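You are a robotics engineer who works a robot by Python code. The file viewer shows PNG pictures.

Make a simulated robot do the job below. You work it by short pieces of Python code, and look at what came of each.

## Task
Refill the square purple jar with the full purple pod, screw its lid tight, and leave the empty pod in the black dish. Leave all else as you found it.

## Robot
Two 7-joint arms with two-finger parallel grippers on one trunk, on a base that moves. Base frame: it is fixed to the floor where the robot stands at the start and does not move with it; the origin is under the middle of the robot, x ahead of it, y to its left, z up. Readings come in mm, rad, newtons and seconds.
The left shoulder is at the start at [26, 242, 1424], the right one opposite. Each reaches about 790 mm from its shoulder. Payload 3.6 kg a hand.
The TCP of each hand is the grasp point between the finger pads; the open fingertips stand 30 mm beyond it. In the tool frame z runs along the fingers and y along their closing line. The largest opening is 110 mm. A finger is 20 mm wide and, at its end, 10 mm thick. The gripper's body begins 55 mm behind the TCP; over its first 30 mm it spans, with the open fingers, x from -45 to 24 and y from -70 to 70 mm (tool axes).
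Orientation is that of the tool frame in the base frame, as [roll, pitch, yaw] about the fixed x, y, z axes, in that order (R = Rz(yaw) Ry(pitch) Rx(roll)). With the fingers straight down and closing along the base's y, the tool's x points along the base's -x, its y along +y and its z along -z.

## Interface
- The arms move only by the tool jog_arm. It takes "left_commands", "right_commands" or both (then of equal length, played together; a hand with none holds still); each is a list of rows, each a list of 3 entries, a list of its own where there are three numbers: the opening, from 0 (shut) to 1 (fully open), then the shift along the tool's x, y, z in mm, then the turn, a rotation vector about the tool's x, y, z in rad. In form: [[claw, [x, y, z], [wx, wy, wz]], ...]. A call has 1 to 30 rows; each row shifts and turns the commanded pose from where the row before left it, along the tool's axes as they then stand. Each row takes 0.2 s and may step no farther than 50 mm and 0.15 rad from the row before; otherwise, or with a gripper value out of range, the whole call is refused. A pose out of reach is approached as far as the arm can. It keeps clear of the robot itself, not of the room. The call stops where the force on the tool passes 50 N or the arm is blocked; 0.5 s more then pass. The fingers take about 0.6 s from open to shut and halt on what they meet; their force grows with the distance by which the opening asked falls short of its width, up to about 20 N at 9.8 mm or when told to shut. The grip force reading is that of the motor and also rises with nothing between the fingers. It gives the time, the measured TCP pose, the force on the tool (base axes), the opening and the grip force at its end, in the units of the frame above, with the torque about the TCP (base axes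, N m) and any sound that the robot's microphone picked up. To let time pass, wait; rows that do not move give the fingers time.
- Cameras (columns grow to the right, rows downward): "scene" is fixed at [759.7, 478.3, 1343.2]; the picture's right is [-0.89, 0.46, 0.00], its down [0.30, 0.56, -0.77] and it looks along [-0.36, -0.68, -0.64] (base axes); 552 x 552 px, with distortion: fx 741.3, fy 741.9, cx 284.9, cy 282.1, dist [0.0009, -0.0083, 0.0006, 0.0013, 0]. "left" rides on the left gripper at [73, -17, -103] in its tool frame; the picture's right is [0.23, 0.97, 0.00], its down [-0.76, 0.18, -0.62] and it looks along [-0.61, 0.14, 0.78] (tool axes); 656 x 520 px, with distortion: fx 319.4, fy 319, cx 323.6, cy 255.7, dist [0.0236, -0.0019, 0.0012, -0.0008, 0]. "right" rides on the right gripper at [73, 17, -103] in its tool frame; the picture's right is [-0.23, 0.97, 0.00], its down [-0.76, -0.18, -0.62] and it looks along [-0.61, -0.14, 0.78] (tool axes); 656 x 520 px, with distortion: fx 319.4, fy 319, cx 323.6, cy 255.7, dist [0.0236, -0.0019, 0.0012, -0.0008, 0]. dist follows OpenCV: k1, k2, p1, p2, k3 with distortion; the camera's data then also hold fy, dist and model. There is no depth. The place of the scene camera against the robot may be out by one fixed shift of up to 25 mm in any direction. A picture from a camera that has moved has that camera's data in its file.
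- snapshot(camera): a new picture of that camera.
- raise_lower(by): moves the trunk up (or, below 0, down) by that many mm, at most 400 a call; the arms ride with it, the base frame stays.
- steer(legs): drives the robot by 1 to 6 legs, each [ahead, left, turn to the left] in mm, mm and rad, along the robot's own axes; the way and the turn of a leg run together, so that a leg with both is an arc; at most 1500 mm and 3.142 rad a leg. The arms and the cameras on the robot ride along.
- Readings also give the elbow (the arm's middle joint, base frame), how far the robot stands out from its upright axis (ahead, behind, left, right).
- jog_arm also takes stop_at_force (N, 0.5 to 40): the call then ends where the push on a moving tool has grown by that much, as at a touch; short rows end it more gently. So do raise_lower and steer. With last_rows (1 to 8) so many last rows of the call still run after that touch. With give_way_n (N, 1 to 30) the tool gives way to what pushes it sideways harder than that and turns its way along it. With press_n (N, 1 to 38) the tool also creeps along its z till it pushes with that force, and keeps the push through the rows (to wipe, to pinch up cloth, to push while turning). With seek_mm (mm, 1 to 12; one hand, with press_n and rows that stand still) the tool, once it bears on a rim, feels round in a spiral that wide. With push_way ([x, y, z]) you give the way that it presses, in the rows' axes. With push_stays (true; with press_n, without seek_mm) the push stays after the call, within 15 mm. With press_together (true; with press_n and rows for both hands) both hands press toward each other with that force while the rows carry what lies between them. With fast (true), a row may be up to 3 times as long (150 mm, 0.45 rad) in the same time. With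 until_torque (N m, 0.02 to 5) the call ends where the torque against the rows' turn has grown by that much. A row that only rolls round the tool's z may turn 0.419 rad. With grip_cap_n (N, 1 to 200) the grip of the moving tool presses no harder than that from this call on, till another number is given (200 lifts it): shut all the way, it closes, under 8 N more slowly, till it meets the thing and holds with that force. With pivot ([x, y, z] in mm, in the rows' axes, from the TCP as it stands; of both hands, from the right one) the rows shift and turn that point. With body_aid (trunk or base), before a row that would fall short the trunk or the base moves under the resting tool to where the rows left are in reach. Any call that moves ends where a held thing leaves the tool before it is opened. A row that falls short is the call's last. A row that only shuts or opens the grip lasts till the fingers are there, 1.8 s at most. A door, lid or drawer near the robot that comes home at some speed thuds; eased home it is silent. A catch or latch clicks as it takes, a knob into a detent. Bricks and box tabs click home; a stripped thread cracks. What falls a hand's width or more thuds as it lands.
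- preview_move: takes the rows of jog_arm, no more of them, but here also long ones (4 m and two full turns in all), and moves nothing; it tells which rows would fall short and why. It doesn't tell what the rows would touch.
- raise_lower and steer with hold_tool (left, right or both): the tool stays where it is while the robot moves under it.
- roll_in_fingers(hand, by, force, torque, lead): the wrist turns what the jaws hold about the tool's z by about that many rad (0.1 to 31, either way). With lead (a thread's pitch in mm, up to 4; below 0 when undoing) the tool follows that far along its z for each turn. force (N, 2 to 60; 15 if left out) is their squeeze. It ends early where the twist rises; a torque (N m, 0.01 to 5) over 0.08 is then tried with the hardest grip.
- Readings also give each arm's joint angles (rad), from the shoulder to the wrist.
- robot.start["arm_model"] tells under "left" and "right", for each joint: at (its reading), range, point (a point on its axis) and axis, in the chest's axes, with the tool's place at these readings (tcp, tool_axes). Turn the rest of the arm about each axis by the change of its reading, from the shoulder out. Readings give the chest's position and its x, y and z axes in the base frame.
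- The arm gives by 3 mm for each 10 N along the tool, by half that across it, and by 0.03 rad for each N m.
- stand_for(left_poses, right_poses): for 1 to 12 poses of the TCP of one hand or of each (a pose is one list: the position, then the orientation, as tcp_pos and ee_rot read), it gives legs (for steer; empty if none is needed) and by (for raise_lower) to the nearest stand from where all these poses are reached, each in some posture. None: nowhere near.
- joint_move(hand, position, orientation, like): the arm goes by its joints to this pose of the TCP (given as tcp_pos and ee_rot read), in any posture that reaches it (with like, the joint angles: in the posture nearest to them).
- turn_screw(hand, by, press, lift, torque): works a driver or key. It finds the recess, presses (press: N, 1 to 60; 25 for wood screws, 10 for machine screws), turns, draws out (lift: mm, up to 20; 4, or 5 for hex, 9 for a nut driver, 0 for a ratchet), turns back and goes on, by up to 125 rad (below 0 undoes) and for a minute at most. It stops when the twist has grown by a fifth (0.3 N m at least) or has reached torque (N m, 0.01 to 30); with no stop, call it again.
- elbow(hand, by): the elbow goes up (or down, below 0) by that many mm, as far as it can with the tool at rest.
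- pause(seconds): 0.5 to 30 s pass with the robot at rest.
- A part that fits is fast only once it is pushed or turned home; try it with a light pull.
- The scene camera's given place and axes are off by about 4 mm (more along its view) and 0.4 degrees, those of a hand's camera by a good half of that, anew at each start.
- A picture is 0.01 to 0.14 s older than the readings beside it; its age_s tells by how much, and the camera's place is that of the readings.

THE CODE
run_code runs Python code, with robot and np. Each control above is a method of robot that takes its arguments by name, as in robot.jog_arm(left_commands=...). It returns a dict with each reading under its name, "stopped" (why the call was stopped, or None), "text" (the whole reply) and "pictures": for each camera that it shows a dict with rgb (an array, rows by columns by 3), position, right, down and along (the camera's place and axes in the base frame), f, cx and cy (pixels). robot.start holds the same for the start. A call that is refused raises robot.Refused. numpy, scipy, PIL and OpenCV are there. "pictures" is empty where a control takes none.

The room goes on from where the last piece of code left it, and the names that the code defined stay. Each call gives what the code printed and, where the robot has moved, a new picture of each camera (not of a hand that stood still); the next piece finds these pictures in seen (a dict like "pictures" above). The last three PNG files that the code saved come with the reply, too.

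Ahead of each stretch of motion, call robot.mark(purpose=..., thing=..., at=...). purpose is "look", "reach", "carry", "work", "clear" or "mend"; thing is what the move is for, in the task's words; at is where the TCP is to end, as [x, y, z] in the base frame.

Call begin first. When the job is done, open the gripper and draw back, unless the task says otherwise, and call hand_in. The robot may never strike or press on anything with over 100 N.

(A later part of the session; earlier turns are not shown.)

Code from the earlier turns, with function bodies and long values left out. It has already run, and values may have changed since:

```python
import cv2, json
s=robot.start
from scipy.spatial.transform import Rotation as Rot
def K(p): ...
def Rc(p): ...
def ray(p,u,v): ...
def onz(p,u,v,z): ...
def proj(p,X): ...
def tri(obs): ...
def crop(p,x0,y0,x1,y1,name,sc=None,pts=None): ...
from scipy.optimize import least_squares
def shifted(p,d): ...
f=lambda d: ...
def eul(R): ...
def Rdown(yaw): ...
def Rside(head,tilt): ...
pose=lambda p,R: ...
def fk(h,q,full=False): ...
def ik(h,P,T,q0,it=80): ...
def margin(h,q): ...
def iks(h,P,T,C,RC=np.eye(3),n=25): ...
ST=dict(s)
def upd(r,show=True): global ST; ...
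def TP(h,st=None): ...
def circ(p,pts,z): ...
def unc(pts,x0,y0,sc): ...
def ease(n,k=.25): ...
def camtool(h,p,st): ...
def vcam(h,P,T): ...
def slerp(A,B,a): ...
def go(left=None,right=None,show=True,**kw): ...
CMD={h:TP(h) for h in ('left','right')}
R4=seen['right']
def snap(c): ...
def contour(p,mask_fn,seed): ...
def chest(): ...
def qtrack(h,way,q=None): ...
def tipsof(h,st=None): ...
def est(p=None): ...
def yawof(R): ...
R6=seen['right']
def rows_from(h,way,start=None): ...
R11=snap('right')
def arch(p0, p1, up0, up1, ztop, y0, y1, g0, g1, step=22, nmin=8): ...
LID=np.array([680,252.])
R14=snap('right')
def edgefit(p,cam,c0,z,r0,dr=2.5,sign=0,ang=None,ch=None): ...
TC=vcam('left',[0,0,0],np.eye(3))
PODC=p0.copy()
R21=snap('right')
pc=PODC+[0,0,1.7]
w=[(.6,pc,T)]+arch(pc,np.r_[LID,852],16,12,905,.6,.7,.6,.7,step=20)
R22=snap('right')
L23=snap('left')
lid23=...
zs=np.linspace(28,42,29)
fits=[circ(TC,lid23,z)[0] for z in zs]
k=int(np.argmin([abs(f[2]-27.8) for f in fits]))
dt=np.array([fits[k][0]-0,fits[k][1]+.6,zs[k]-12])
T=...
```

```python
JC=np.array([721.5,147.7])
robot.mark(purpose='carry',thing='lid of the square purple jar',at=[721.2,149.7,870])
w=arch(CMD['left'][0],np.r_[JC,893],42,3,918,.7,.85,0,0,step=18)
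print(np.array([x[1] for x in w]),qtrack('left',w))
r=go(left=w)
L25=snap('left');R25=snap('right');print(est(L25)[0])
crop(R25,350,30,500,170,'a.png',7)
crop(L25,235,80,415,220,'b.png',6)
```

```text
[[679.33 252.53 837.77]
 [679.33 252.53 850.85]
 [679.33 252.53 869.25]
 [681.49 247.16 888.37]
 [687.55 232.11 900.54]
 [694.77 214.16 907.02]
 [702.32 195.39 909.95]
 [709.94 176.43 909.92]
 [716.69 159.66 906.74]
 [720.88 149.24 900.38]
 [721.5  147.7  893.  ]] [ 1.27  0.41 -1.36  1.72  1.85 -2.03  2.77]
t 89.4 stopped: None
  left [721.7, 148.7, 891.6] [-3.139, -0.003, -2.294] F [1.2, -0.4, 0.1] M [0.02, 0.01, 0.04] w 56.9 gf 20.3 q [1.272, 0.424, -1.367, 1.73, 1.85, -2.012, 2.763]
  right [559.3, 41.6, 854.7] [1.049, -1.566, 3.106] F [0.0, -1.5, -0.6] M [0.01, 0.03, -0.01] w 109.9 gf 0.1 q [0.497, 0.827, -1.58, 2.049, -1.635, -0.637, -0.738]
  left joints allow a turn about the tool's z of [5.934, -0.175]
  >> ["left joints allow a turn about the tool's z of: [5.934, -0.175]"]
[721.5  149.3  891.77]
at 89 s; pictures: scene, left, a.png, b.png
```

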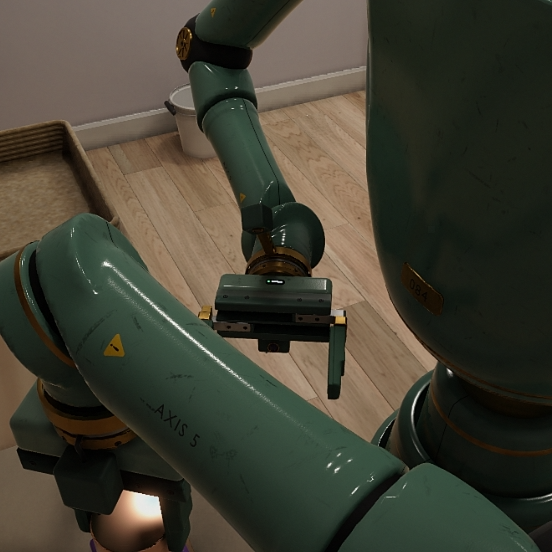

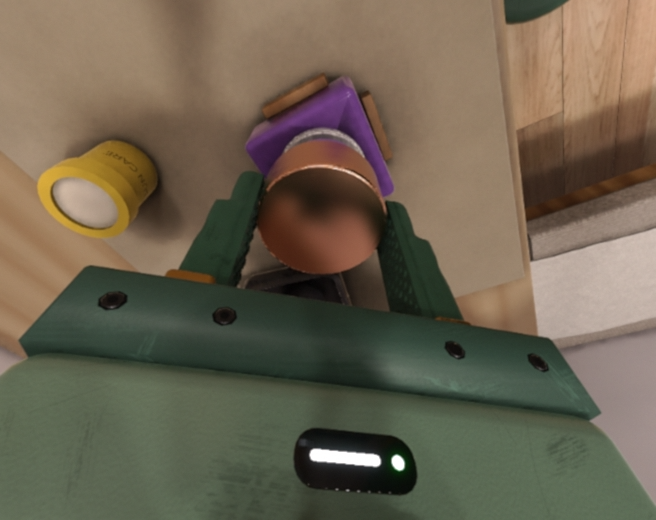

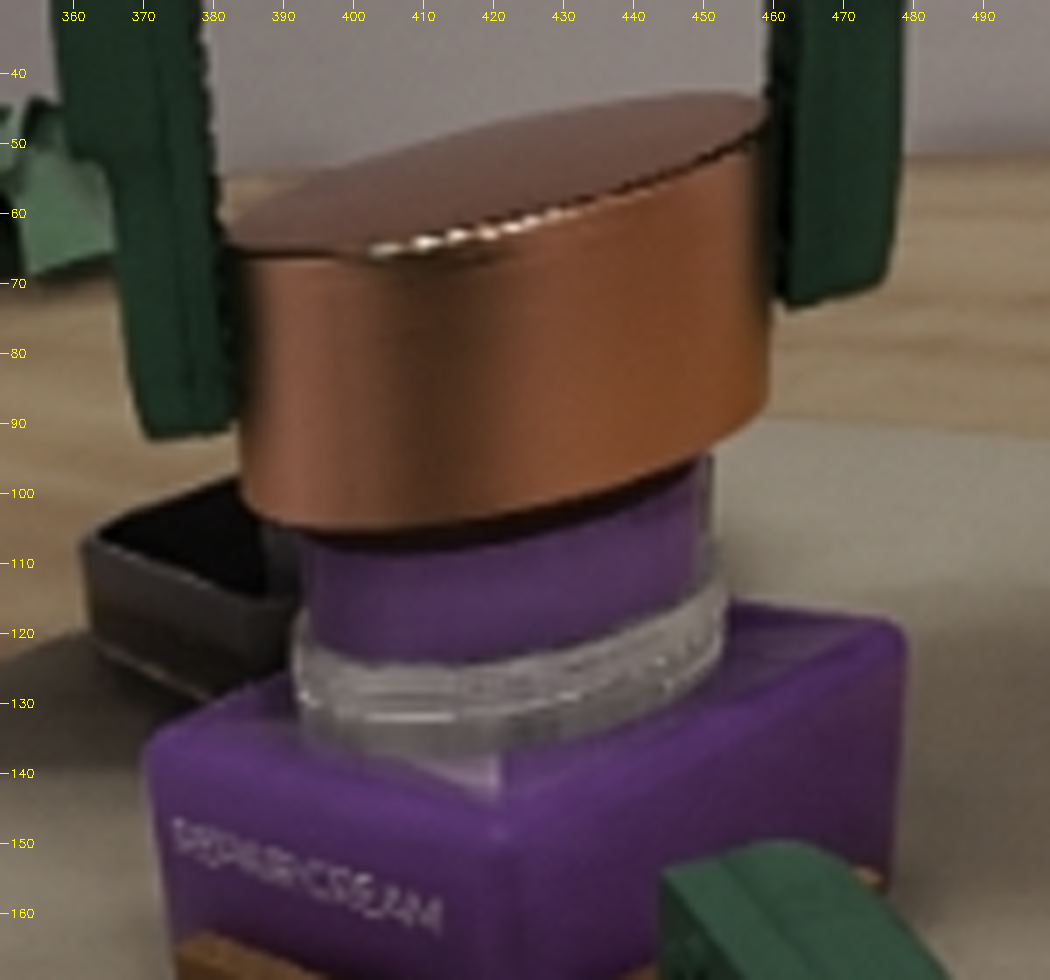

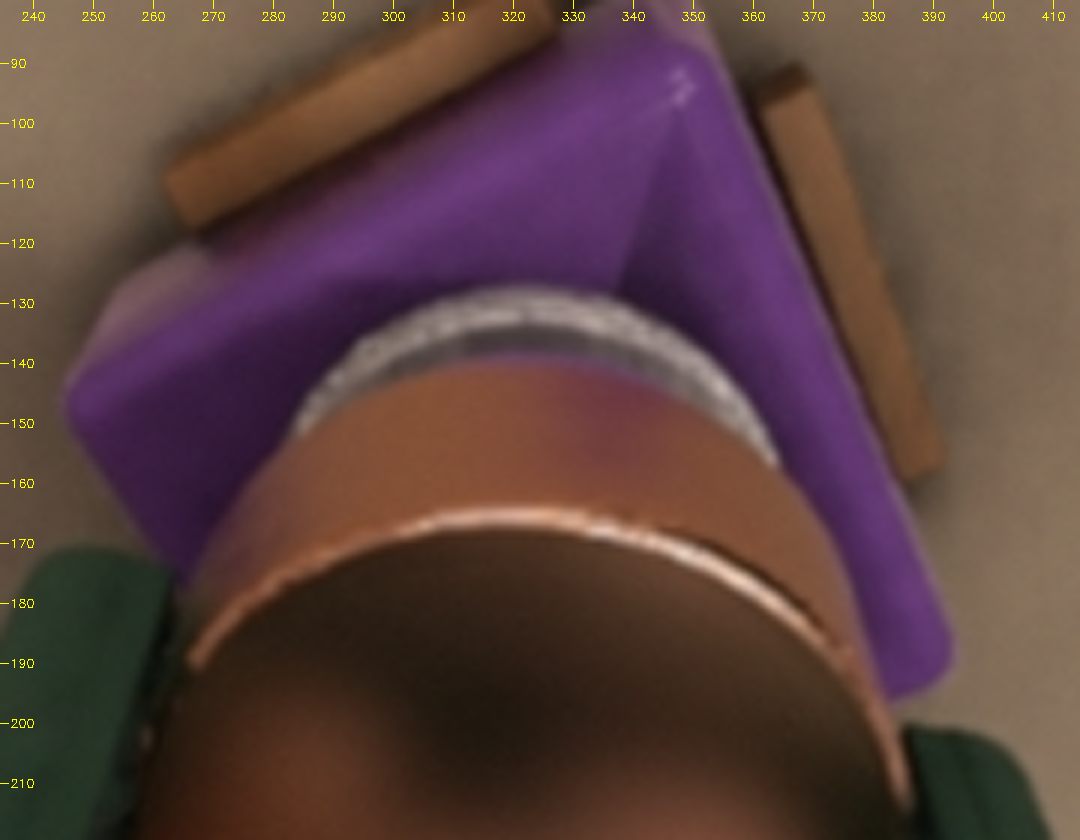

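```python
T=Rdown(.85);JC=JC+[-.3,.3]
r=go(left=[(0,np.r_[JC,z],T) for z in (890,886,882,878.5,876,874,872.5,871.3,870.1,868.9,867.7,866.5)],stop_at_force=4)
R26=snap('right');print(est()[0])
crop(np.hstack([R11['rgb'][50:200,345:505],R26['rgb'][50:200,345:505]]),0,0,320,150,'a.png',4)
```

```text
t 91.5 stopped: stopped in row 8 (left hand): the force on the tool changed by as much as was asked; the commanded pose now lies on the row's line, as far along as the tool got
  left [721.1, 148.9, 874.8] [-3.14, -0.003, -2.293] F [-0.6, -0.6, -0.8] M [0.03, 0.0, 0.03] w 56.9 gf 20.1 q [1.223, 0.415, -1.351, 1.709, 1.796, -2.0, 2.735]
  right [559.3, 41.8, 854.7] [1.027, -1.568, 3.128] F [-1.1, -0.2, -0.3] M [0.0, 0.02, 0.03] w 109.9 gf 0.0 q [0.497, 0.826, -1.58, 2.047, -1.635, -0.637, -0.737]
  left joints allow a turn about the tool's z of [5.934, -0.349]
  stopped in row 8 (left hand) the force on the tool changed by as much as was asked; the commanded pose now lies on the row's line, as far along as the tool got
  >> ["left joints allow a turn about the tool's z of: [5.934, -0.349]", "stopped in row 8 (left hand): the force on the tool changed by as much as was asked; the commanded pose now lies on the row's line, as far along as the tool got"]
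[721.13 149.55 874.18]
at 92 s; pictures: scene, left, a.png
```

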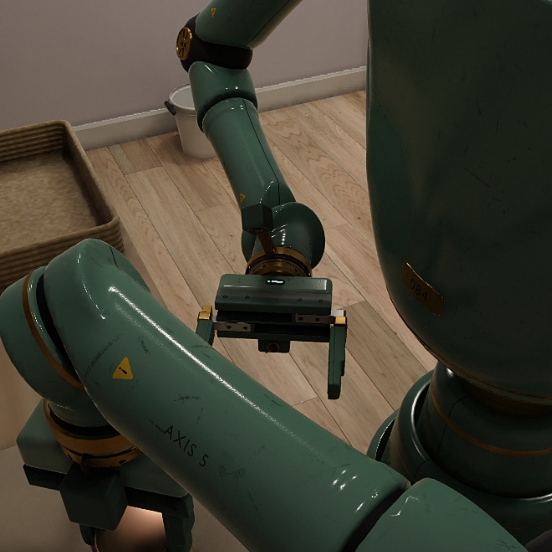

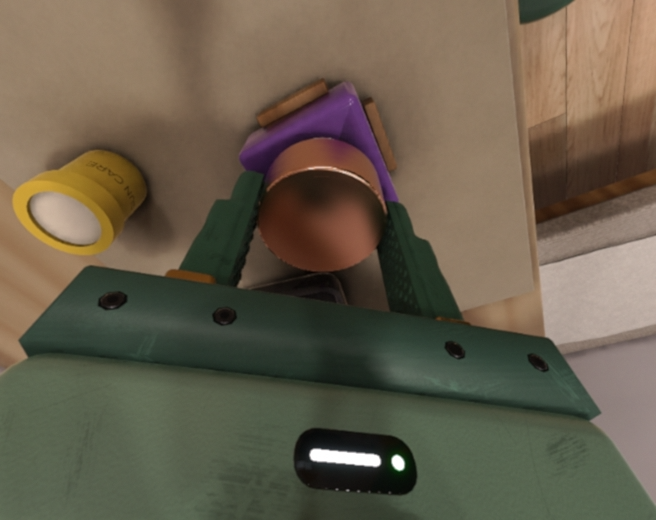

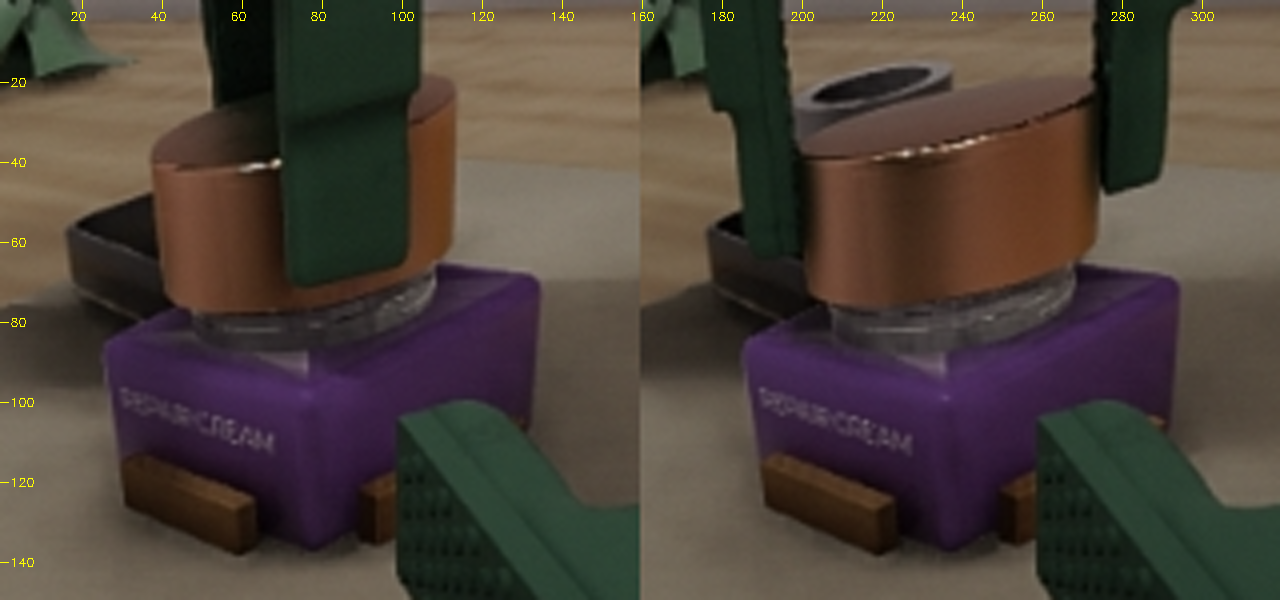

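```python
L26=snap('left');S26=snap('scene')
crop(np.hstack([L25['rgb'][125:290,245:400],L26['rgb'][125:290,245:400]]),0,0,310,165,'a.png',5)
crop(R26,370,55,480,150,'b.png',10)
# neck centre in tool frame from L25 (neck top is about 57 below the TCP)
neckL25=unc([(296,430),(330,380),(400,320),(470,293),(530,286),(610,297),(690,342),(750,405),(778,460)],235,80,6)
for z in (57,60,63,66): print(z,circ(TC,neckL25,z))
neck20=unc([(832-700,350),(845-700,270),(900-700,192),(970-700,150),(1040-700,138),(1110-700,152),(1180-700,195),(1232-700,270),(1248-700,350)],255,90,5)
for z in (76,79,82,85): print('L20',z,circ(TC,neck20,z))
in20=unc([(862-700,350),(880-700,285),(930-700,230),(985-700,204),(1040-700,197),(1100-700,207),(1155-700,238),(1200-700,295),(1215-700,360)],255,90,5)
for z in (74,76,78): print('L20 bore',z,circ(TC,in20,z))
crop(S26,80,470,210,552,'c.png',8)
```

```text
57 (array([ 4.29, -1.29, 22.56]), np.float64(0.17))
60 (array([ 3.  , -1.  , 22.98]), np.float64(0.18))
63 (array([ 1.71, -0.7 , 23.4 ]), np.float64(0.18))
66 (array([ 0.42, -0.41, 23.83]), np.float64(0.18))
L20 76 (array([ 2.22, -1.2 , 23.95]), np.float64(0.15))
L20 79 (array([ 1.03, -0.94, 24.35]), np.float64(0.15))
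L20 82 (array([-0.15, -0.67, 24.75]), np.float64(0.16))
L20 85 (array([-1.34, -0.41, 25.15]), np.float64(0.16))
L20 bore 74 (array([ 0.53, -0.96, 20.47]), np.float64(0.15))
L20 bore 76 (array([-0.29, -0.78, 20.7 ]), np.float64(0.16))
L20 bore 78 (array([-1.11, -0.6 , 20.93]), np.float64(0.16))
at 92 s; pictures: a.png, b.png, c.png
```

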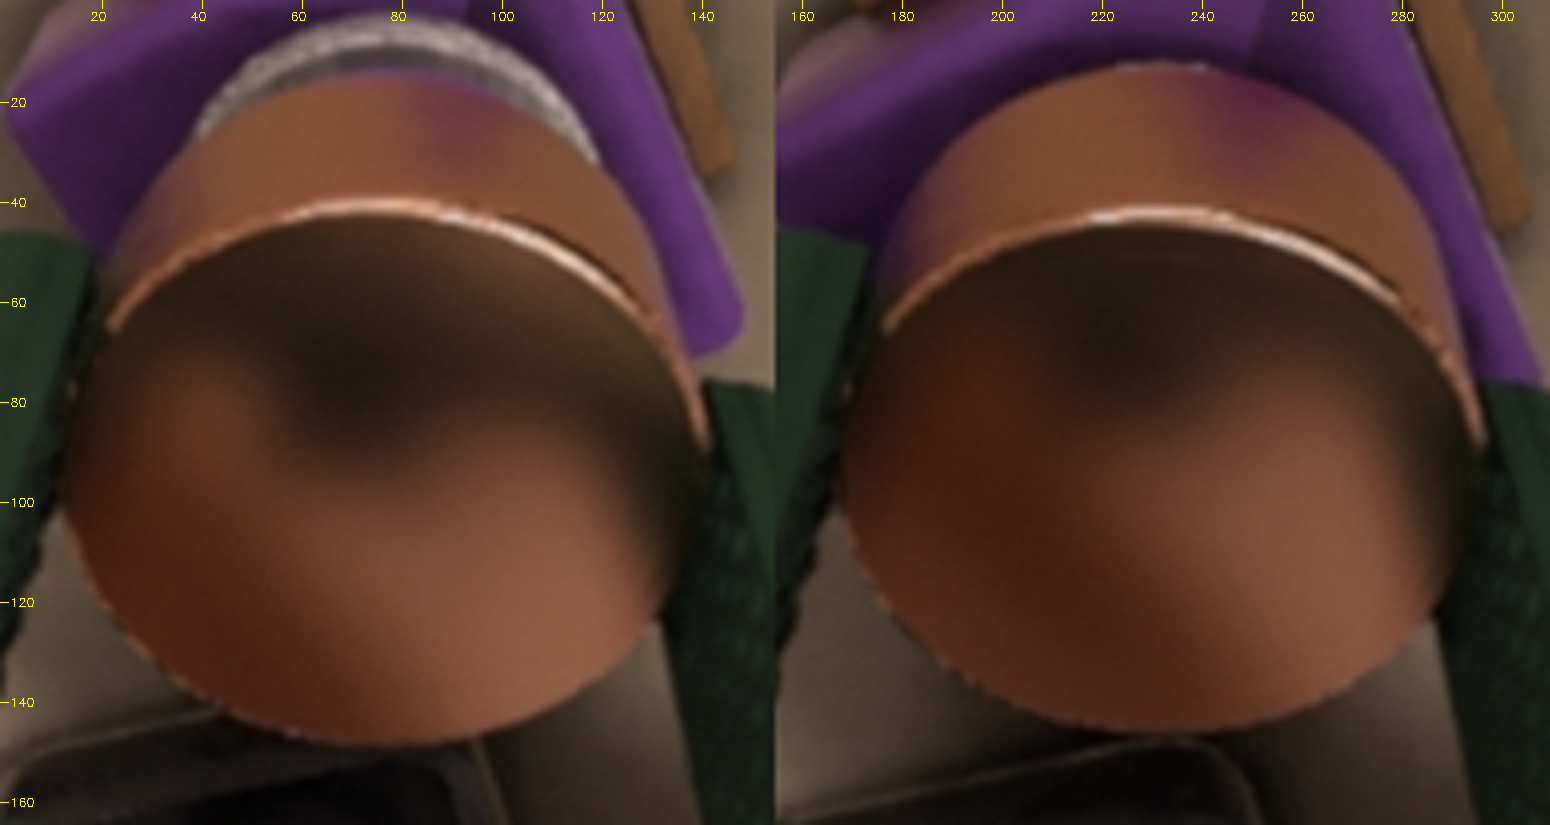

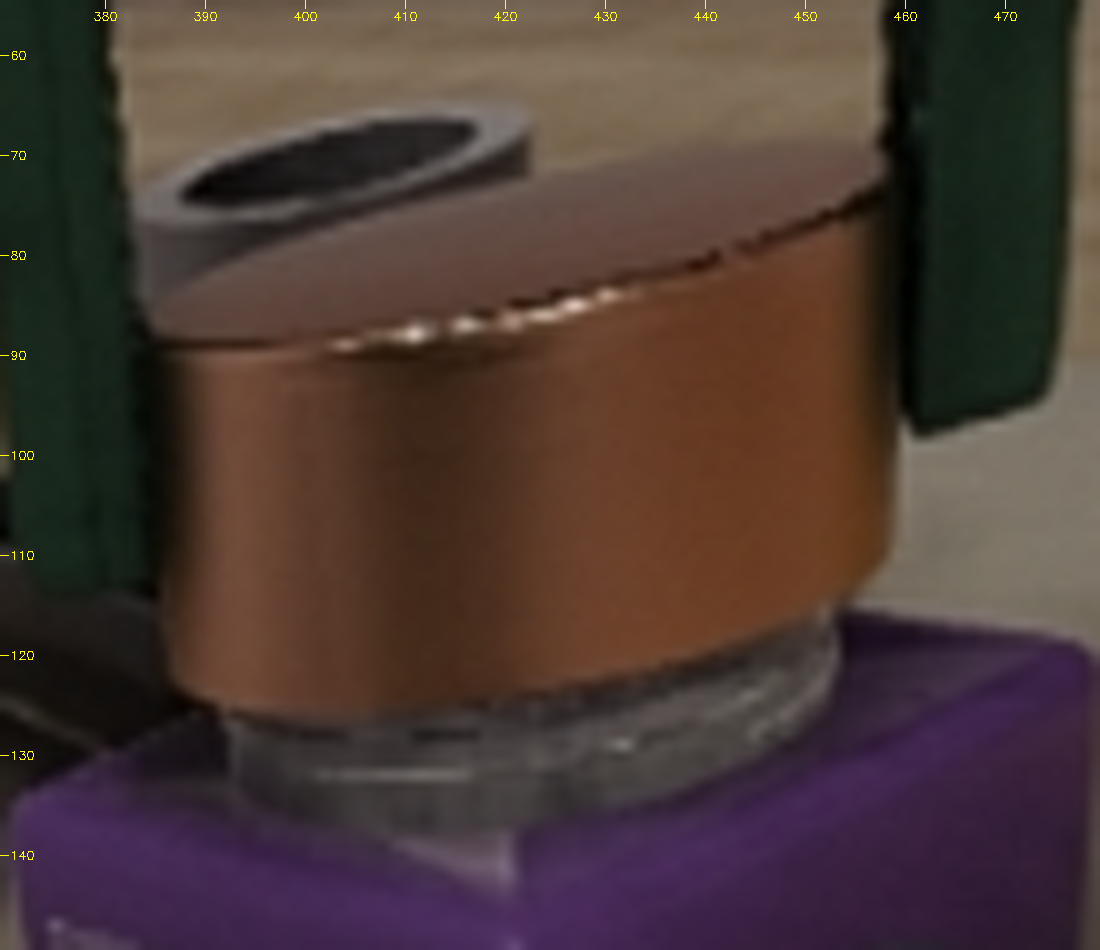

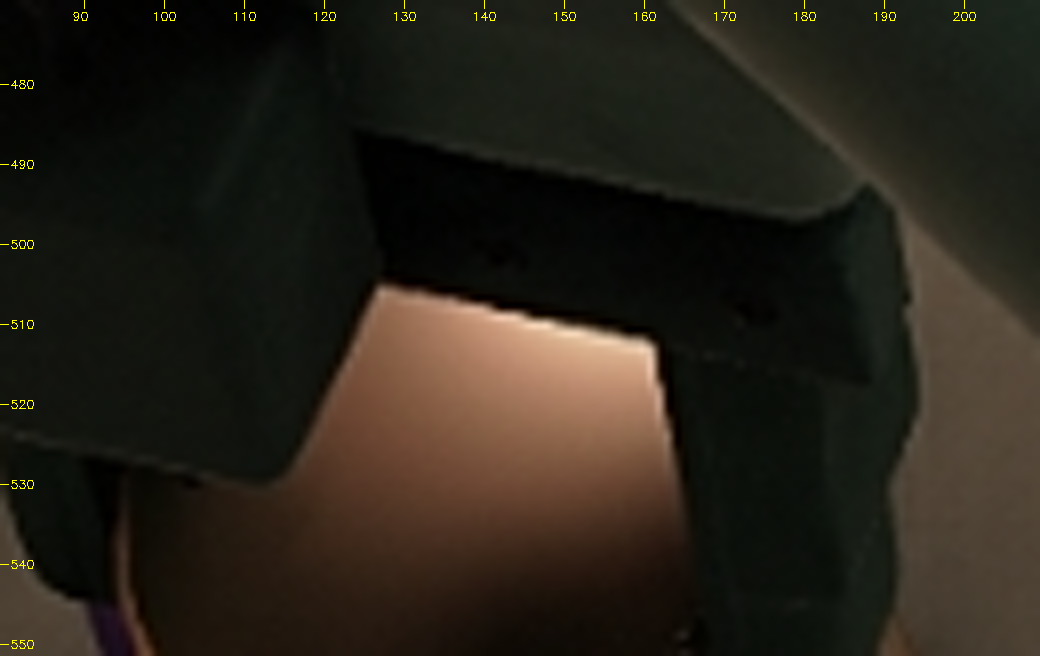

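```python
def ring(c,R,r,h,n=720):
    a=np.linspace(0,2*np.pi,n);return c+np.c_[r*np.cos(a),r*np.sin(a),np.full(n,h)]@R.T
def dist(uv,pts): return np.array([np.linalg.norm(uv-p,axis=1).min() for p in pts])
def subedge(p,pts,cen,sign=0,ch=0,L=4):
    from scipy.ndimage import map_coordinates as mc
    im=p['rgb'].astype(np.float32);g=cv2.GaussianBlur(im[...,0]-.8*im[...,2] if ch==0 else im.mean(2),(0,0),.8);out=[]
    for q in pts:
        q=np.array(q);n=(q-cen)/np.linalg.norm(q-cen);t=np.linspace(-L,L,81);uv=q+t[:,None]*n
        v=cv2.GaussianBlur(mc(g,[uv[:,1],uv[:,0]],order=1)[:,None],(0,0),4)[:,0]
        out.append(uv[np.argmax(v if sign==0 else -np.gradient(v))])
    return np.array(out)
cen=np.array([322,218.])
for L in (L25,L26):
    near=subedge(L,proj(TC,[[27*np.cos(a)-.3,-.6+27*np.sin(a),12] for a in np.linspace(-.75,1.3,14)]),cen,0,1)
    far=subedge(L,proj(TC,[[27.5*np.cos(a),-.6+27.5*np.sin(a),12] for a in np.linspace(2.0,4.1,14)]),cen,1)
    bot=subedge(L,proj(TC,[[28*np.cos(a),-.6+28*np.sin(a),39] for a in np.linspace(-1.1,.6,14)]),cen,1)
    def f(x):
        R=Rot.from_rotvec([0,x[3],0]).as_matrix();c=x[:3]
        return np.r_[dist(proj(TC,ring(c,R,27.2,-27,3000)),near),dist(proj(TC,ring(c,R,27.8,-27,3000)),far),dist(proj(TC,ring(c,R,27.9,0,3000)),bot)]
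    o=least_squares(f,[0,-.6,39,0.01],diff_step=None,x_scale=[1,1,1,.03],loss='soft_l1',f_scale=.4);print('bottom centre',o.x[:3],'tilt deg',np.degrees(o.x[3]),np.median(o.fun))
```

```text
bottom centre [-1.31 -0.76 40.1 ] tilt deg -0.21568478242295638 0.4092272467490474
bottom centre [ 0.14 -0.73 40.46] tilt deg 3.0539917364349902 0.21891387855267058
at 92 s; pictures: none, as the robot has not moved
```

```python
def raw(rows,**kw):
    r=upd(robot.jog_arm(left_commands=rows,**kw))
    ex=[l for l in r['text'].split('\n') if l.split(':')[0] not in s]
    if ex: print('  >>',ex)
    return r
def lidpose(L):
    near=subedge(L,proj(TC,[[27*np.cos(a)-.3,-.6+27*np.sin(a),12] for a in np.linspace(-.75,1.3,14)]),cen,0,1,5)
    far=subedge(L,proj(TC,[[27.5*np.cos(a),-.6+27.5*np.sin(a),12] for a in np.linspace(2.0,4.1,14)]),cen,1,0,5)
    bot=subedge(L,proj(TC,[[28*np.cos(a),-.6+28*np.sin(a),39] for a in np.linspace(-1.1,.6,14)]),cen,1,0,5)
    def f(x):
        R=Rot.from_rotvec([0,x[3],0]).as_matrix();c=x[:3]
        return np.r_[dist(proj(TC,ring(c,R,27.2,-27,3000)),near),dist(proj(TC,ring(c,R,27.8,-27,3000)),far),dist(proj(TC,ring(c,R,27.9,0,3000)),bot)]
    o=least_squares(f,[0,-.6,39,0.01],x_scale=[1,1,1,.03],loss='soft_l1',f_scale=.4);print('bottom centre',o.x[:3],'tilt deg',np.degrees(o.x[3]).round(2),np.median(o.fun).round(2))
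robot.mark(purpose='work',thing='lid of the square purple jar',at=[720.6,148.3,870])
r=raw([[0,[.25,-.07,0],[0,0,0]]]*5+[[0,[0,0,0],[0,0,0]]]*3,press_n=7)
L27=snap('left');R27=snap('right');print(est(L27)[0]);lidpose(L27)
crop(np.hstack([R26['rgb'][55:170,360:490],R27['rgb'][55:170,360:490]]),0,0,260,115,'a.png',5)
```

```text
t 93.4 stopped: None
  left [719.9, 148.6, 871.4] [3.14, -0.005, -2.284] F [-2.5, 0.1, 6.8] M [0.12, 0.12, -0.02] w 56.9 gf 19.7 q [1.218, 0.41, -1.356, 1.7, 1.789, -1.995, 2.738]
  right [558.8, 41.5, 854.7] [0.994, -1.567, -3.126] F [0.2, -0.2, -0.3] M [0.02, -0.01, 0.03] w 109.9 gf 0.1 q [0.497, 0.826, -1.58, 2.047, -1.637, -0.637, -0.737]
  left_mean force [-2.0, -1.07, 6.64]
  right_mean force [-0.26, -0.08, -0.12]
  left joints allow a turn about the tool's z of [5.934, -0.349]
  >> ['left_mean force: [-2.0, -1.07, 6.64]', 'right_mean force: [-0.26, -0.08, -0.12]', "left joints allow a turn about the tool's z of: [5.934, -0.349]"]
[719.6  147.82 871.13]
bottom centre [-1.39 -0.79 40.26] tilt deg -0.33 0.23
at 93 s; pictures: scene, left, a.png
```

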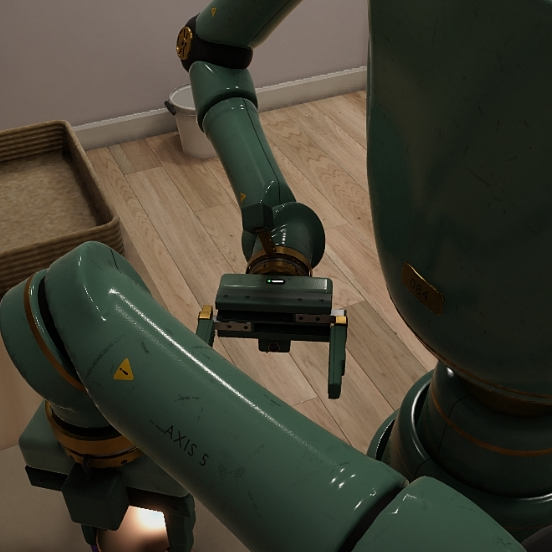

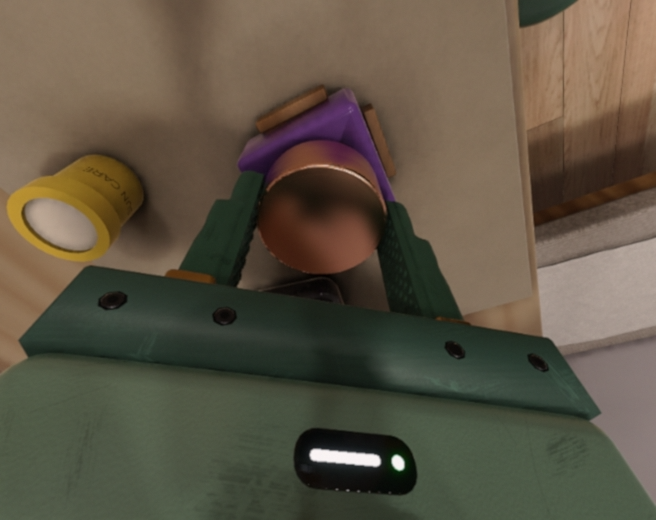

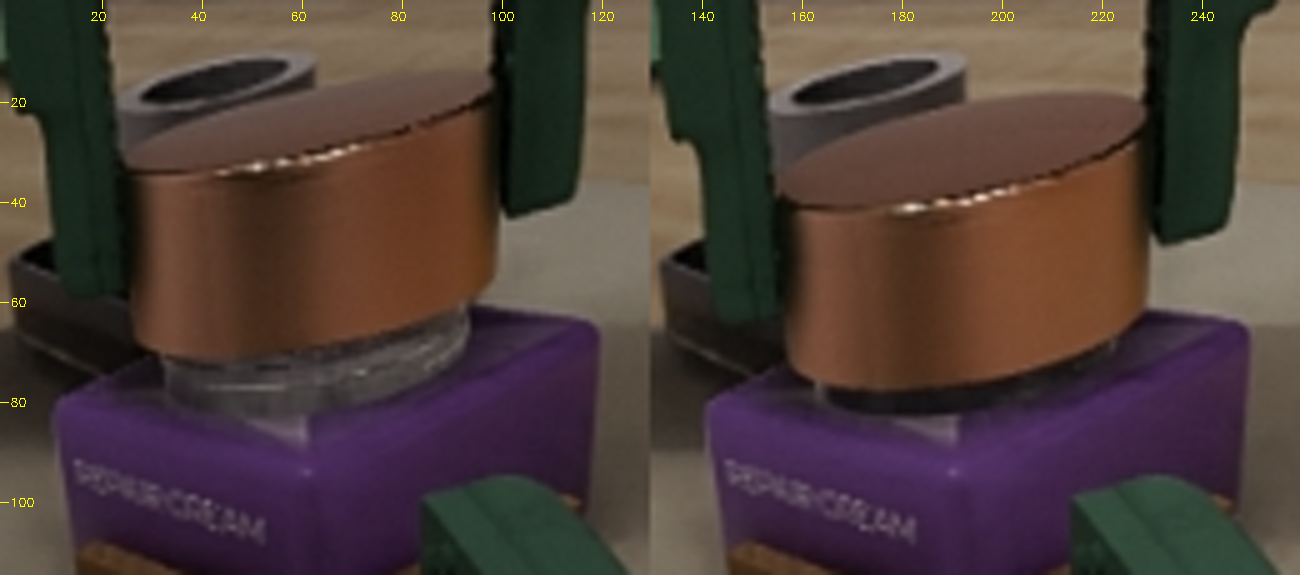

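```python
robot.mark(purpose='work',thing='lid of the square purple jar',at=[720.7,149,865])
r=raw([[0,[0,0,0],[0,0,.14]]]*12,press_n=5,until_torque=.45,pivot=[-.7,0,0])
if not r['stopped']:
    r=raw([[0,[0,0,0],[0,0,.146]]]*26,press_n=5,until_torque=.45,pivot=[-.7,0,0])
L28=snap('left');R28=snap('right');print(est(L28)[0]);lidpose(L28)
crop(np.hstack([R27['rgb'][55:190,360:490],R28['rgb'][55:190,360:490]]),0,0,260,135,'a.png',5)
```

```text
t 96.2 stopped: None
  left [720.4, 149.5, 871.7] [3.141, 0.001, 2.321] F [-0.3, 1.2, 3.6] M [0.0, -0.03, 0.05] w 56.9 gf 20.7 q [1.157, 0.398, -1.279, 1.705, 1.775, -2.077, 1.08]
  right [559.0, 41.7, 854.8] [1.038, -1.567, 3.115] F [-0.1, -0.1, -0.6] M [0.01, 0.02, 0.0] w 109.9 gf 0.1 q [0.497, 0.826, -1.58, 2.047, -1.635, -0.637, -0.737]
  left joints allow a turn about the tool's z of [4.189, -1.92]
  >> ["left joints allow a turn about the tool's z of: [4.189, -1.92]"]
t 101.9 stopped: None
  left [720.8, 148.7, 868.1] [3.14, -0.004, -1.48] F [-1.8, 0.5, 3.3] M [-0.03, 0.01, 0.03] w 56.9 gf 19.6 q [1.016, 0.344, -1.096, 1.696, 1.756, -2.265, -2.693]
  right [559.0, 41.7, 854.8] [1.041, -1.567, 3.113] F [0.9, 0.3, 0.2] M [0.0, 0.02, -0.02] w 109.9 gf 0.0 q [0.497, 0.827, -1.58, 2.047, -1.635, -0.637, -0.737]
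  left joints allow a turn about the tool's z of [0.349, -5.76]
  >> ["left joints allow a turn about the tool's z of: [0.349, -5.76]"]
[720.75 147.41 868.45]
bottom centre [-1.5  -0.8  40.36] tilt deg -0.0 0.43
at 102 s; pictures: scene, left, a.png
```

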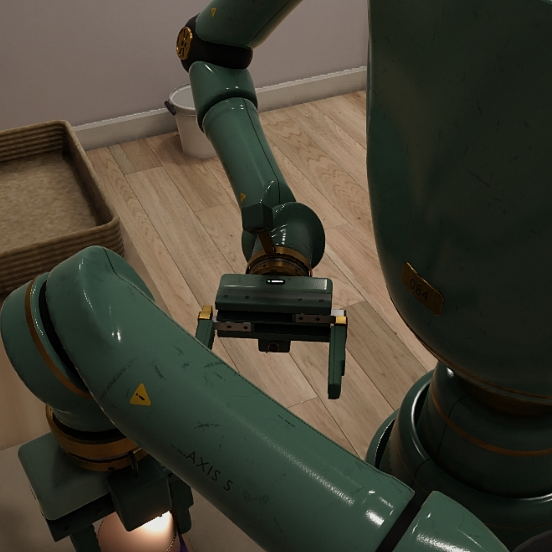

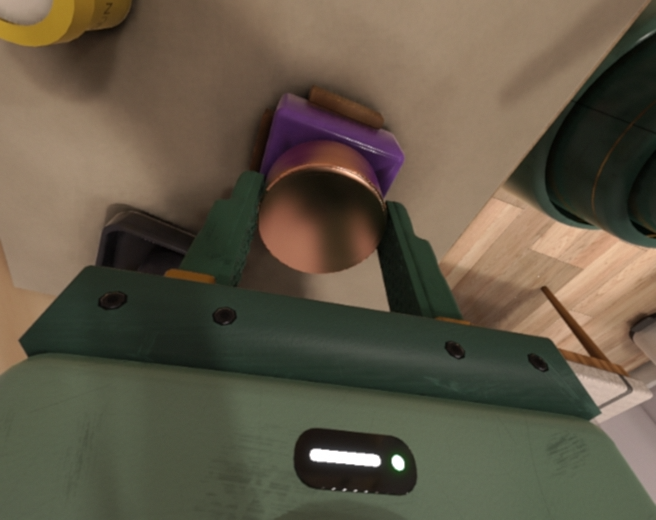

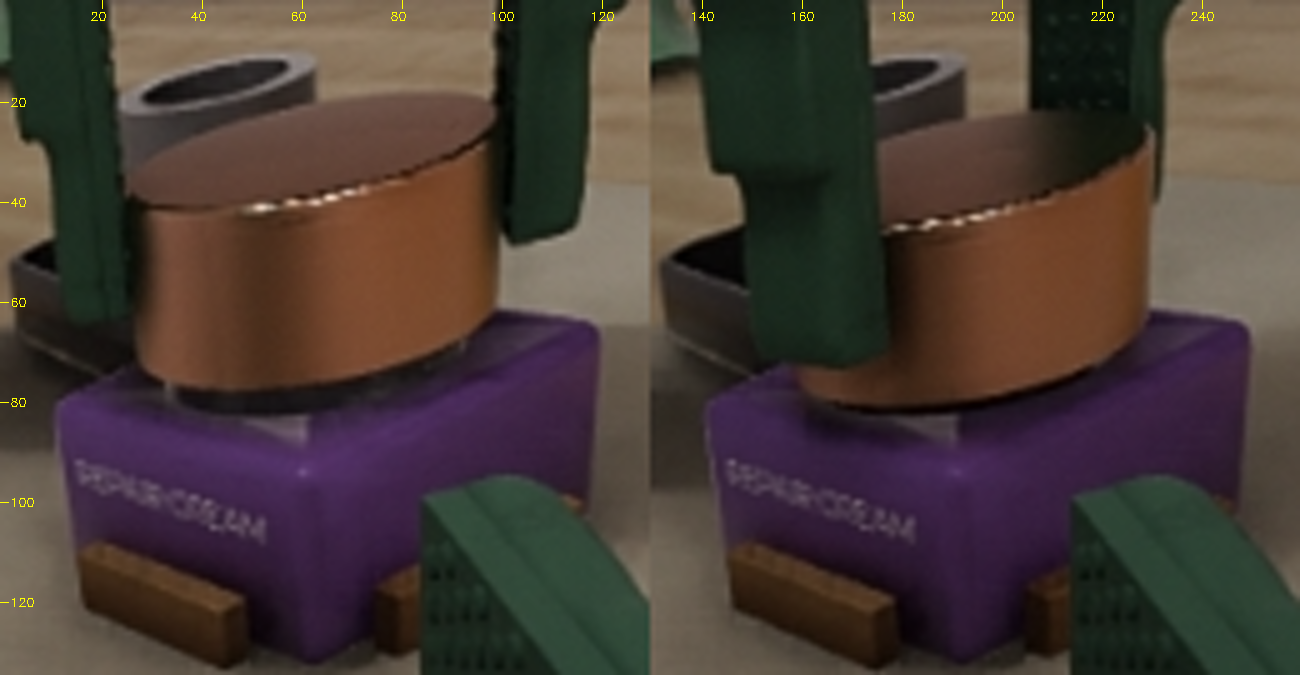

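```python
def windback(a,n,first=(0,0,0)):
    d=np.diff(np.r_[0,ease(n,.12)])*a
    return [[.63,list(first),[0,0,0]],[.63,[0,0,0],[0,0,0]]][0 if any(first) else 1:]+[[.63,[0,0,0],[0,0,-float(x)]] for x in d]+[[0,[0,0,0],[0,0,0]]]*2
r=raw(windback(5.45,15,(-.9,0,0)))
L29=snap('left');lidpose(L29)
if not r['stopped']:
    r=raw([[0,[0,0,0],[0,0,5.45/26]]]*26,press_n=4,until_torque=.45)
L30=snap('left');R30=snap('right');print(est(L30)[0]);lidpose(L30)
crop(np.hstack([R6['rgb'][55:190,360:490],R30['rgb'][55:190,360:490]]),0,0,260,135,'a.png',5)
```

```text
t 107.3 stopped: None
  left [721.4, 150.1, 866.7] [-3.137, -0.002, -2.313] F [0.6, -1.2, 0.6] M [-0.06, -0.06, -0.03] w 57.1 gf 19.9 q [1.311, 0.428, -1.491, 1.7, 1.78, -1.847, 2.676]
  right [559.4, 41.5, 854.6] [1.028, -1.568, 3.124] F [-1.2, 0.0, 0.2] M [0.0, -0.02, -0.01] w 109.9 gf 0.0 q [0.497, 0.826, -1.581, 2.044, -1.639, -0.639, -0.731]
  left_mean force [0.85, -0.89, 0.31]
  right_mean force [-0.1, 0.07, -0.24]
  left joints allow a turn about the tool's z of [5.76, -0.349]
  >> ['left_mean force: [0.85, -0.89, 0.31]', 'right_mean force: [-0.1, 0.07, -0.24]', "left joints allow a turn about the tool's z of: [5.76, -0.349]"]
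bottom centre [ 0.08 -0.66 38.71] tilt deg -0.18 0.17
t 113.0 stopped: None
  left [720.1, 150.9, 865.6] [-3.139, -0.002, -1.485] F [-1.4, 0.1, 5.3] M [0.02, 0.03, 0.01] w 57.1 gf 19.7 q [1.094, 0.382, -1.218, 1.693, 1.74, -2.119, -2.737]
  right [559.0, 41.6, 854.8] [1.045, -1.567, 3.108] F [0.0, 0.0, -0.3] M [-0.03, -0.01, 0.01] w 109.9 gf 0.0 q [0.497, 0.826, -1.581, 2.044, -1.639, -0.639, -0.731]
  left joints allow a turn about the tool's z of [0.349, -5.76]
  >> ["left joints allow a turn about the tool's z of: [0.349, -5.76]"]
[719.96 150.09 863.54]
bottom centre [-0.24 -0.7  39.13] tilt deg 0.09 0.32
at 113 s; pictures: scene, left, a.png
```

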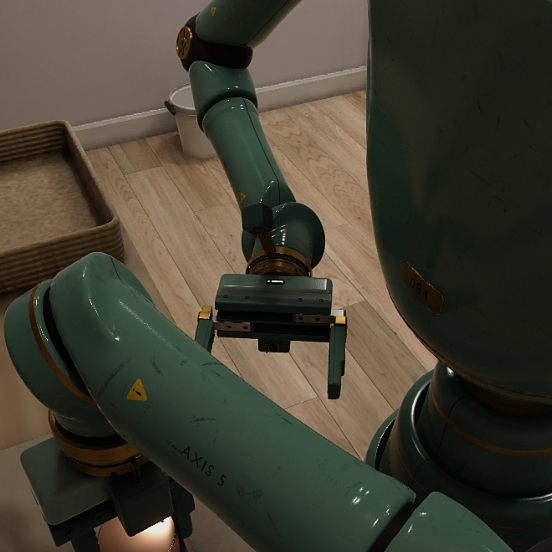

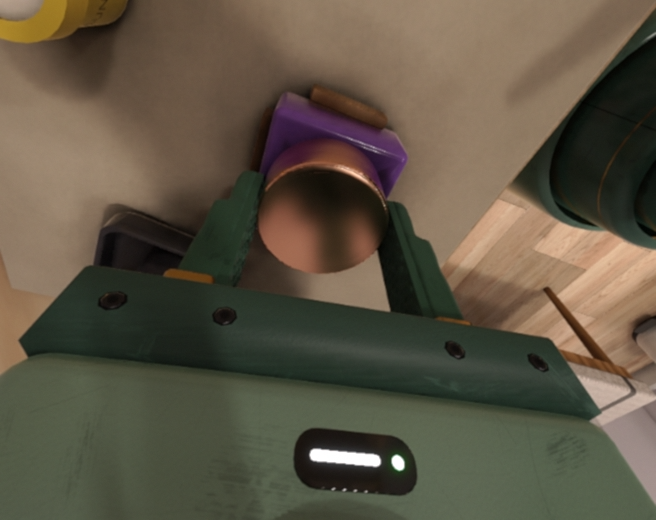

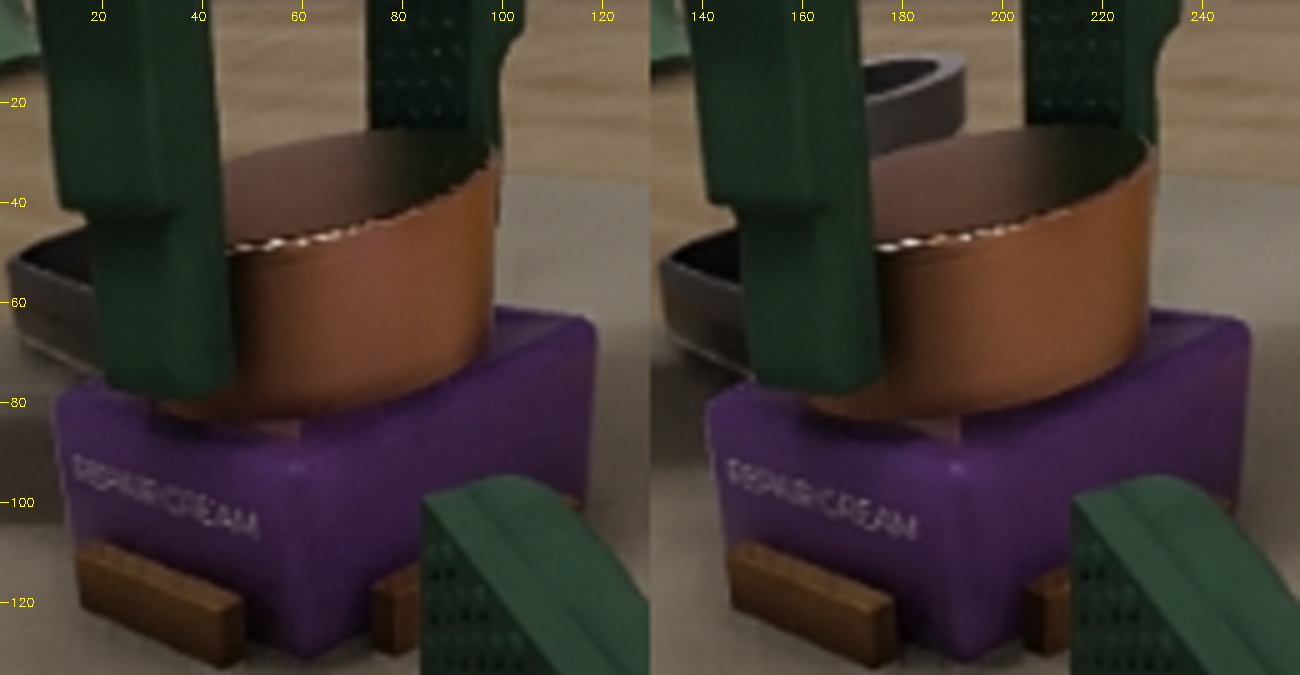

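```python
r=raw(windback(3.7,11))
if not r['stopped']:
    y0=ST['left_joint angles'][6];yw0=yawof(TP('left')[1])
    r=raw([[0,[0,0,0],[0,0,.15]]]*6+[[0,[0,0,0],[0,0,.08]]]*24,press_n=5,until_torque=.6)
    print('turned',(yw0-yawof(TP('left')[1]))%(2*np.pi))
L31=snap('left');R31=snap('right');print(est(L31)[0]);lidpose(L31)
crop(np.hstack([R6['rgb'][55:200,360:490],R31['rgb'][55:200,360:490]]),0,0,260,145,'a.png',5)
```

```text
t 117.5 stopped: None
  left [721.8, 151.0, 862.4] [3.14, 0.004, 2.221] F [-1.2, -0.1, 0.9] M [0.05, 0.01, -0.01] w 57.1 gf 20.1 q [1.29, 0.426, -1.475, 1.695, 1.77, -1.859, 0.92]
  right [559.3, 41.7, 854.7] [1.078, -1.567, 3.075] F [-0.1, -0.3, -0.1] M [0.01, -0.01, 0.01] w 109.9 gf 0.0 q [0.497, 0.826, -1.581, 2.046, -1.639, -0.639, -0.733]
  left_mean force [-1.09, 0.32, -0.03]
  right_mean force [0.04, -0.03, 0.13]
  left joints allow a turn about the tool's z of [4.014, -2.094]
  >> ['left_mean force: [-1.09, 0.32, -0.03]', 'right_mean force: [0.04, -0.03, 0.13]', "left joints allow a turn about the tool's z of: [4.014, -2.094]"]
t 123.2 stopped: stopped in row 21 (left hand): the torque grew by the amount asked; the commanded pose is now the measured one
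  left [723.2, 149.0, 861.0] [3.138, 0.001, 0.206] F [-2.1, -0.7, 0.8] M [0.0, 0.0, -0.09] w 56.4 gf 18.6 q [1.204, 0.408, -1.367, 1.681, 1.754, -1.96, -1.086]
  right [559.1, 41.7, 854.8] [1.018, -1.565, 3.136] F [-0.5, -0.3, -0.2] M [0.0, -0.01, 0.04] w 109.9 gf 0.0 q [0.497, 0.826, -1.581, 2.046, -1.639, -0.637, -0.735]
  left joints allow a turn about the tool's z of [1.92, -4.189]
  stopped in row 21 (left hand) the torque grew by the amount asked; the commanded pose is now the measured one
  >> ["left joints allow a turn about the tool's z of: [1.92, -4.189]", 'stopped in row 21 (left hand): the torque grew by the amount asked; the commanded pose is now the measured one']
turned 2.015
[723.29 147.45 860.4 ]
bottom centre [-2.72  0.71 43.75] tilt deg 2.4 0.61
at 123 s; pictures: scene, left, a.png
```

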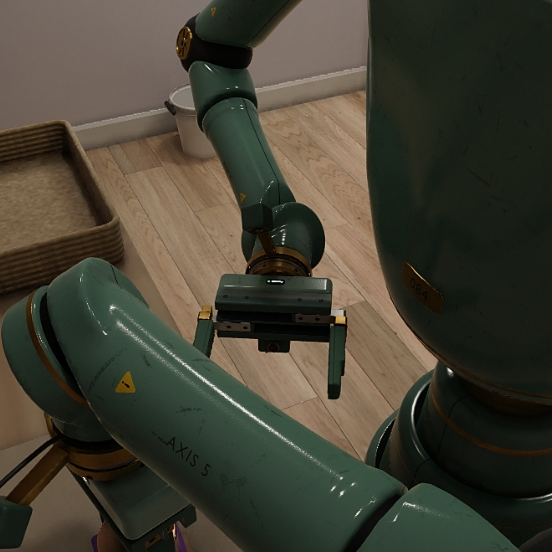

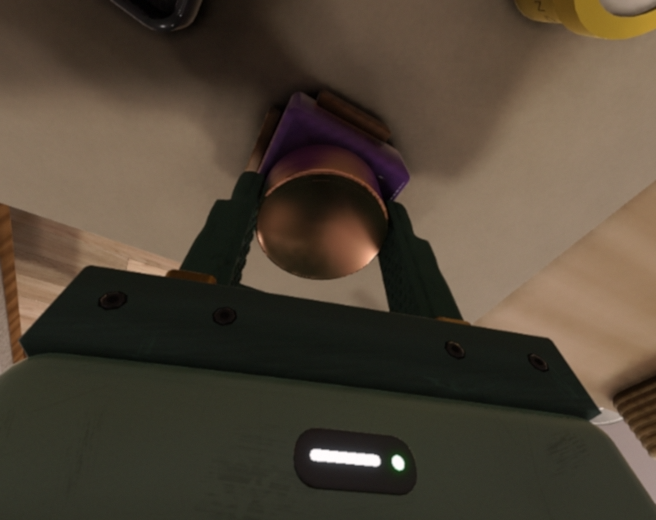

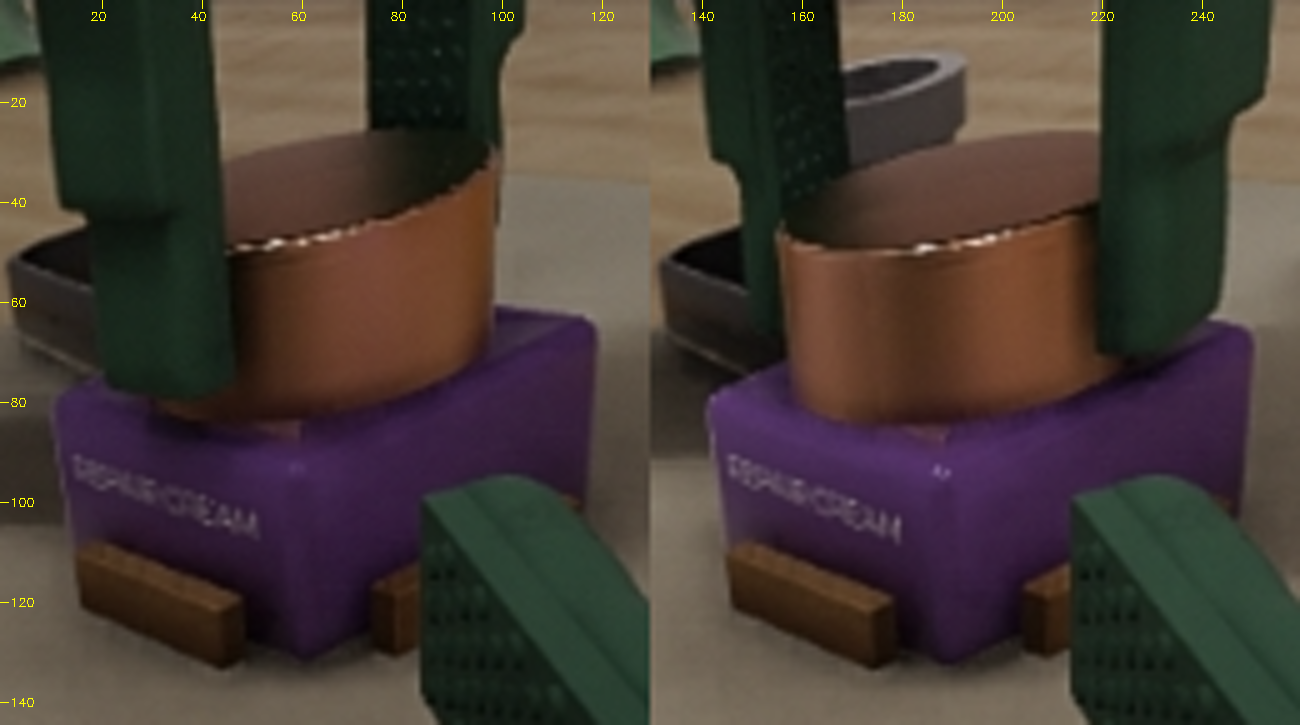

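```python
p,R=est(L31);CMD['left']=(p,R)
robot.mark(purpose='clear',thing='lid of the square purple jar',at=[700,165,960])
w=[(.8,p,R)]+[(.8+.2*a,p+np.array([-23*max(0,(a-.35)/.65)**1.5,17*max(0,(a-.35)/.65)**1.5,100*a]),R) for a in ease(7,.35)]
pv=robot.preview_move(left_commands=rows_from('left',w))['text'];print(pv)
r=go(left=w)
L32=snap('left');R32=snap('right')
crop(np.hstack([R4['rgb'][50:200,345:505],R32['rgb'][50:200,345:505]]),0,0,320,150,'a.png',5)
crop(np.hstack([R4['rgb'][40:150,520:640],R32['rgb'][40:150,520:640]]),0,0,240,110,'b.png',4)
```

```text
every row is in reach
t 125.5 stopped: None
  left [700.2, 166.8, 960.9] [3.135, -0.001, 0.207] F [0.0, 0.7, 0.8] M [-0.02, 0.02, -0.02] w 107.6 gf 0.0 q [1.443, 0.515, -1.388, 1.909, 2.07, -2.079, -0.873]
  right [559.3, 41.7, 854.7] [1.027, -1.568, 3.127] F [0.2, -0.4, -0.6] M [-0.01, -0.01, -0.03] w 109.9 gf 0.0 q [0.497, 0.826, -1.581, 2.044, -1.639, -0.639, -0.733]
  left joints allow a turn about the tool's z of [2.443, -4.538]
  >> ["left joints allow a turn about the tool's z of: [2.443, -4.538]"]
at 126 s; pictures: scene, left, a.png, b.png
```

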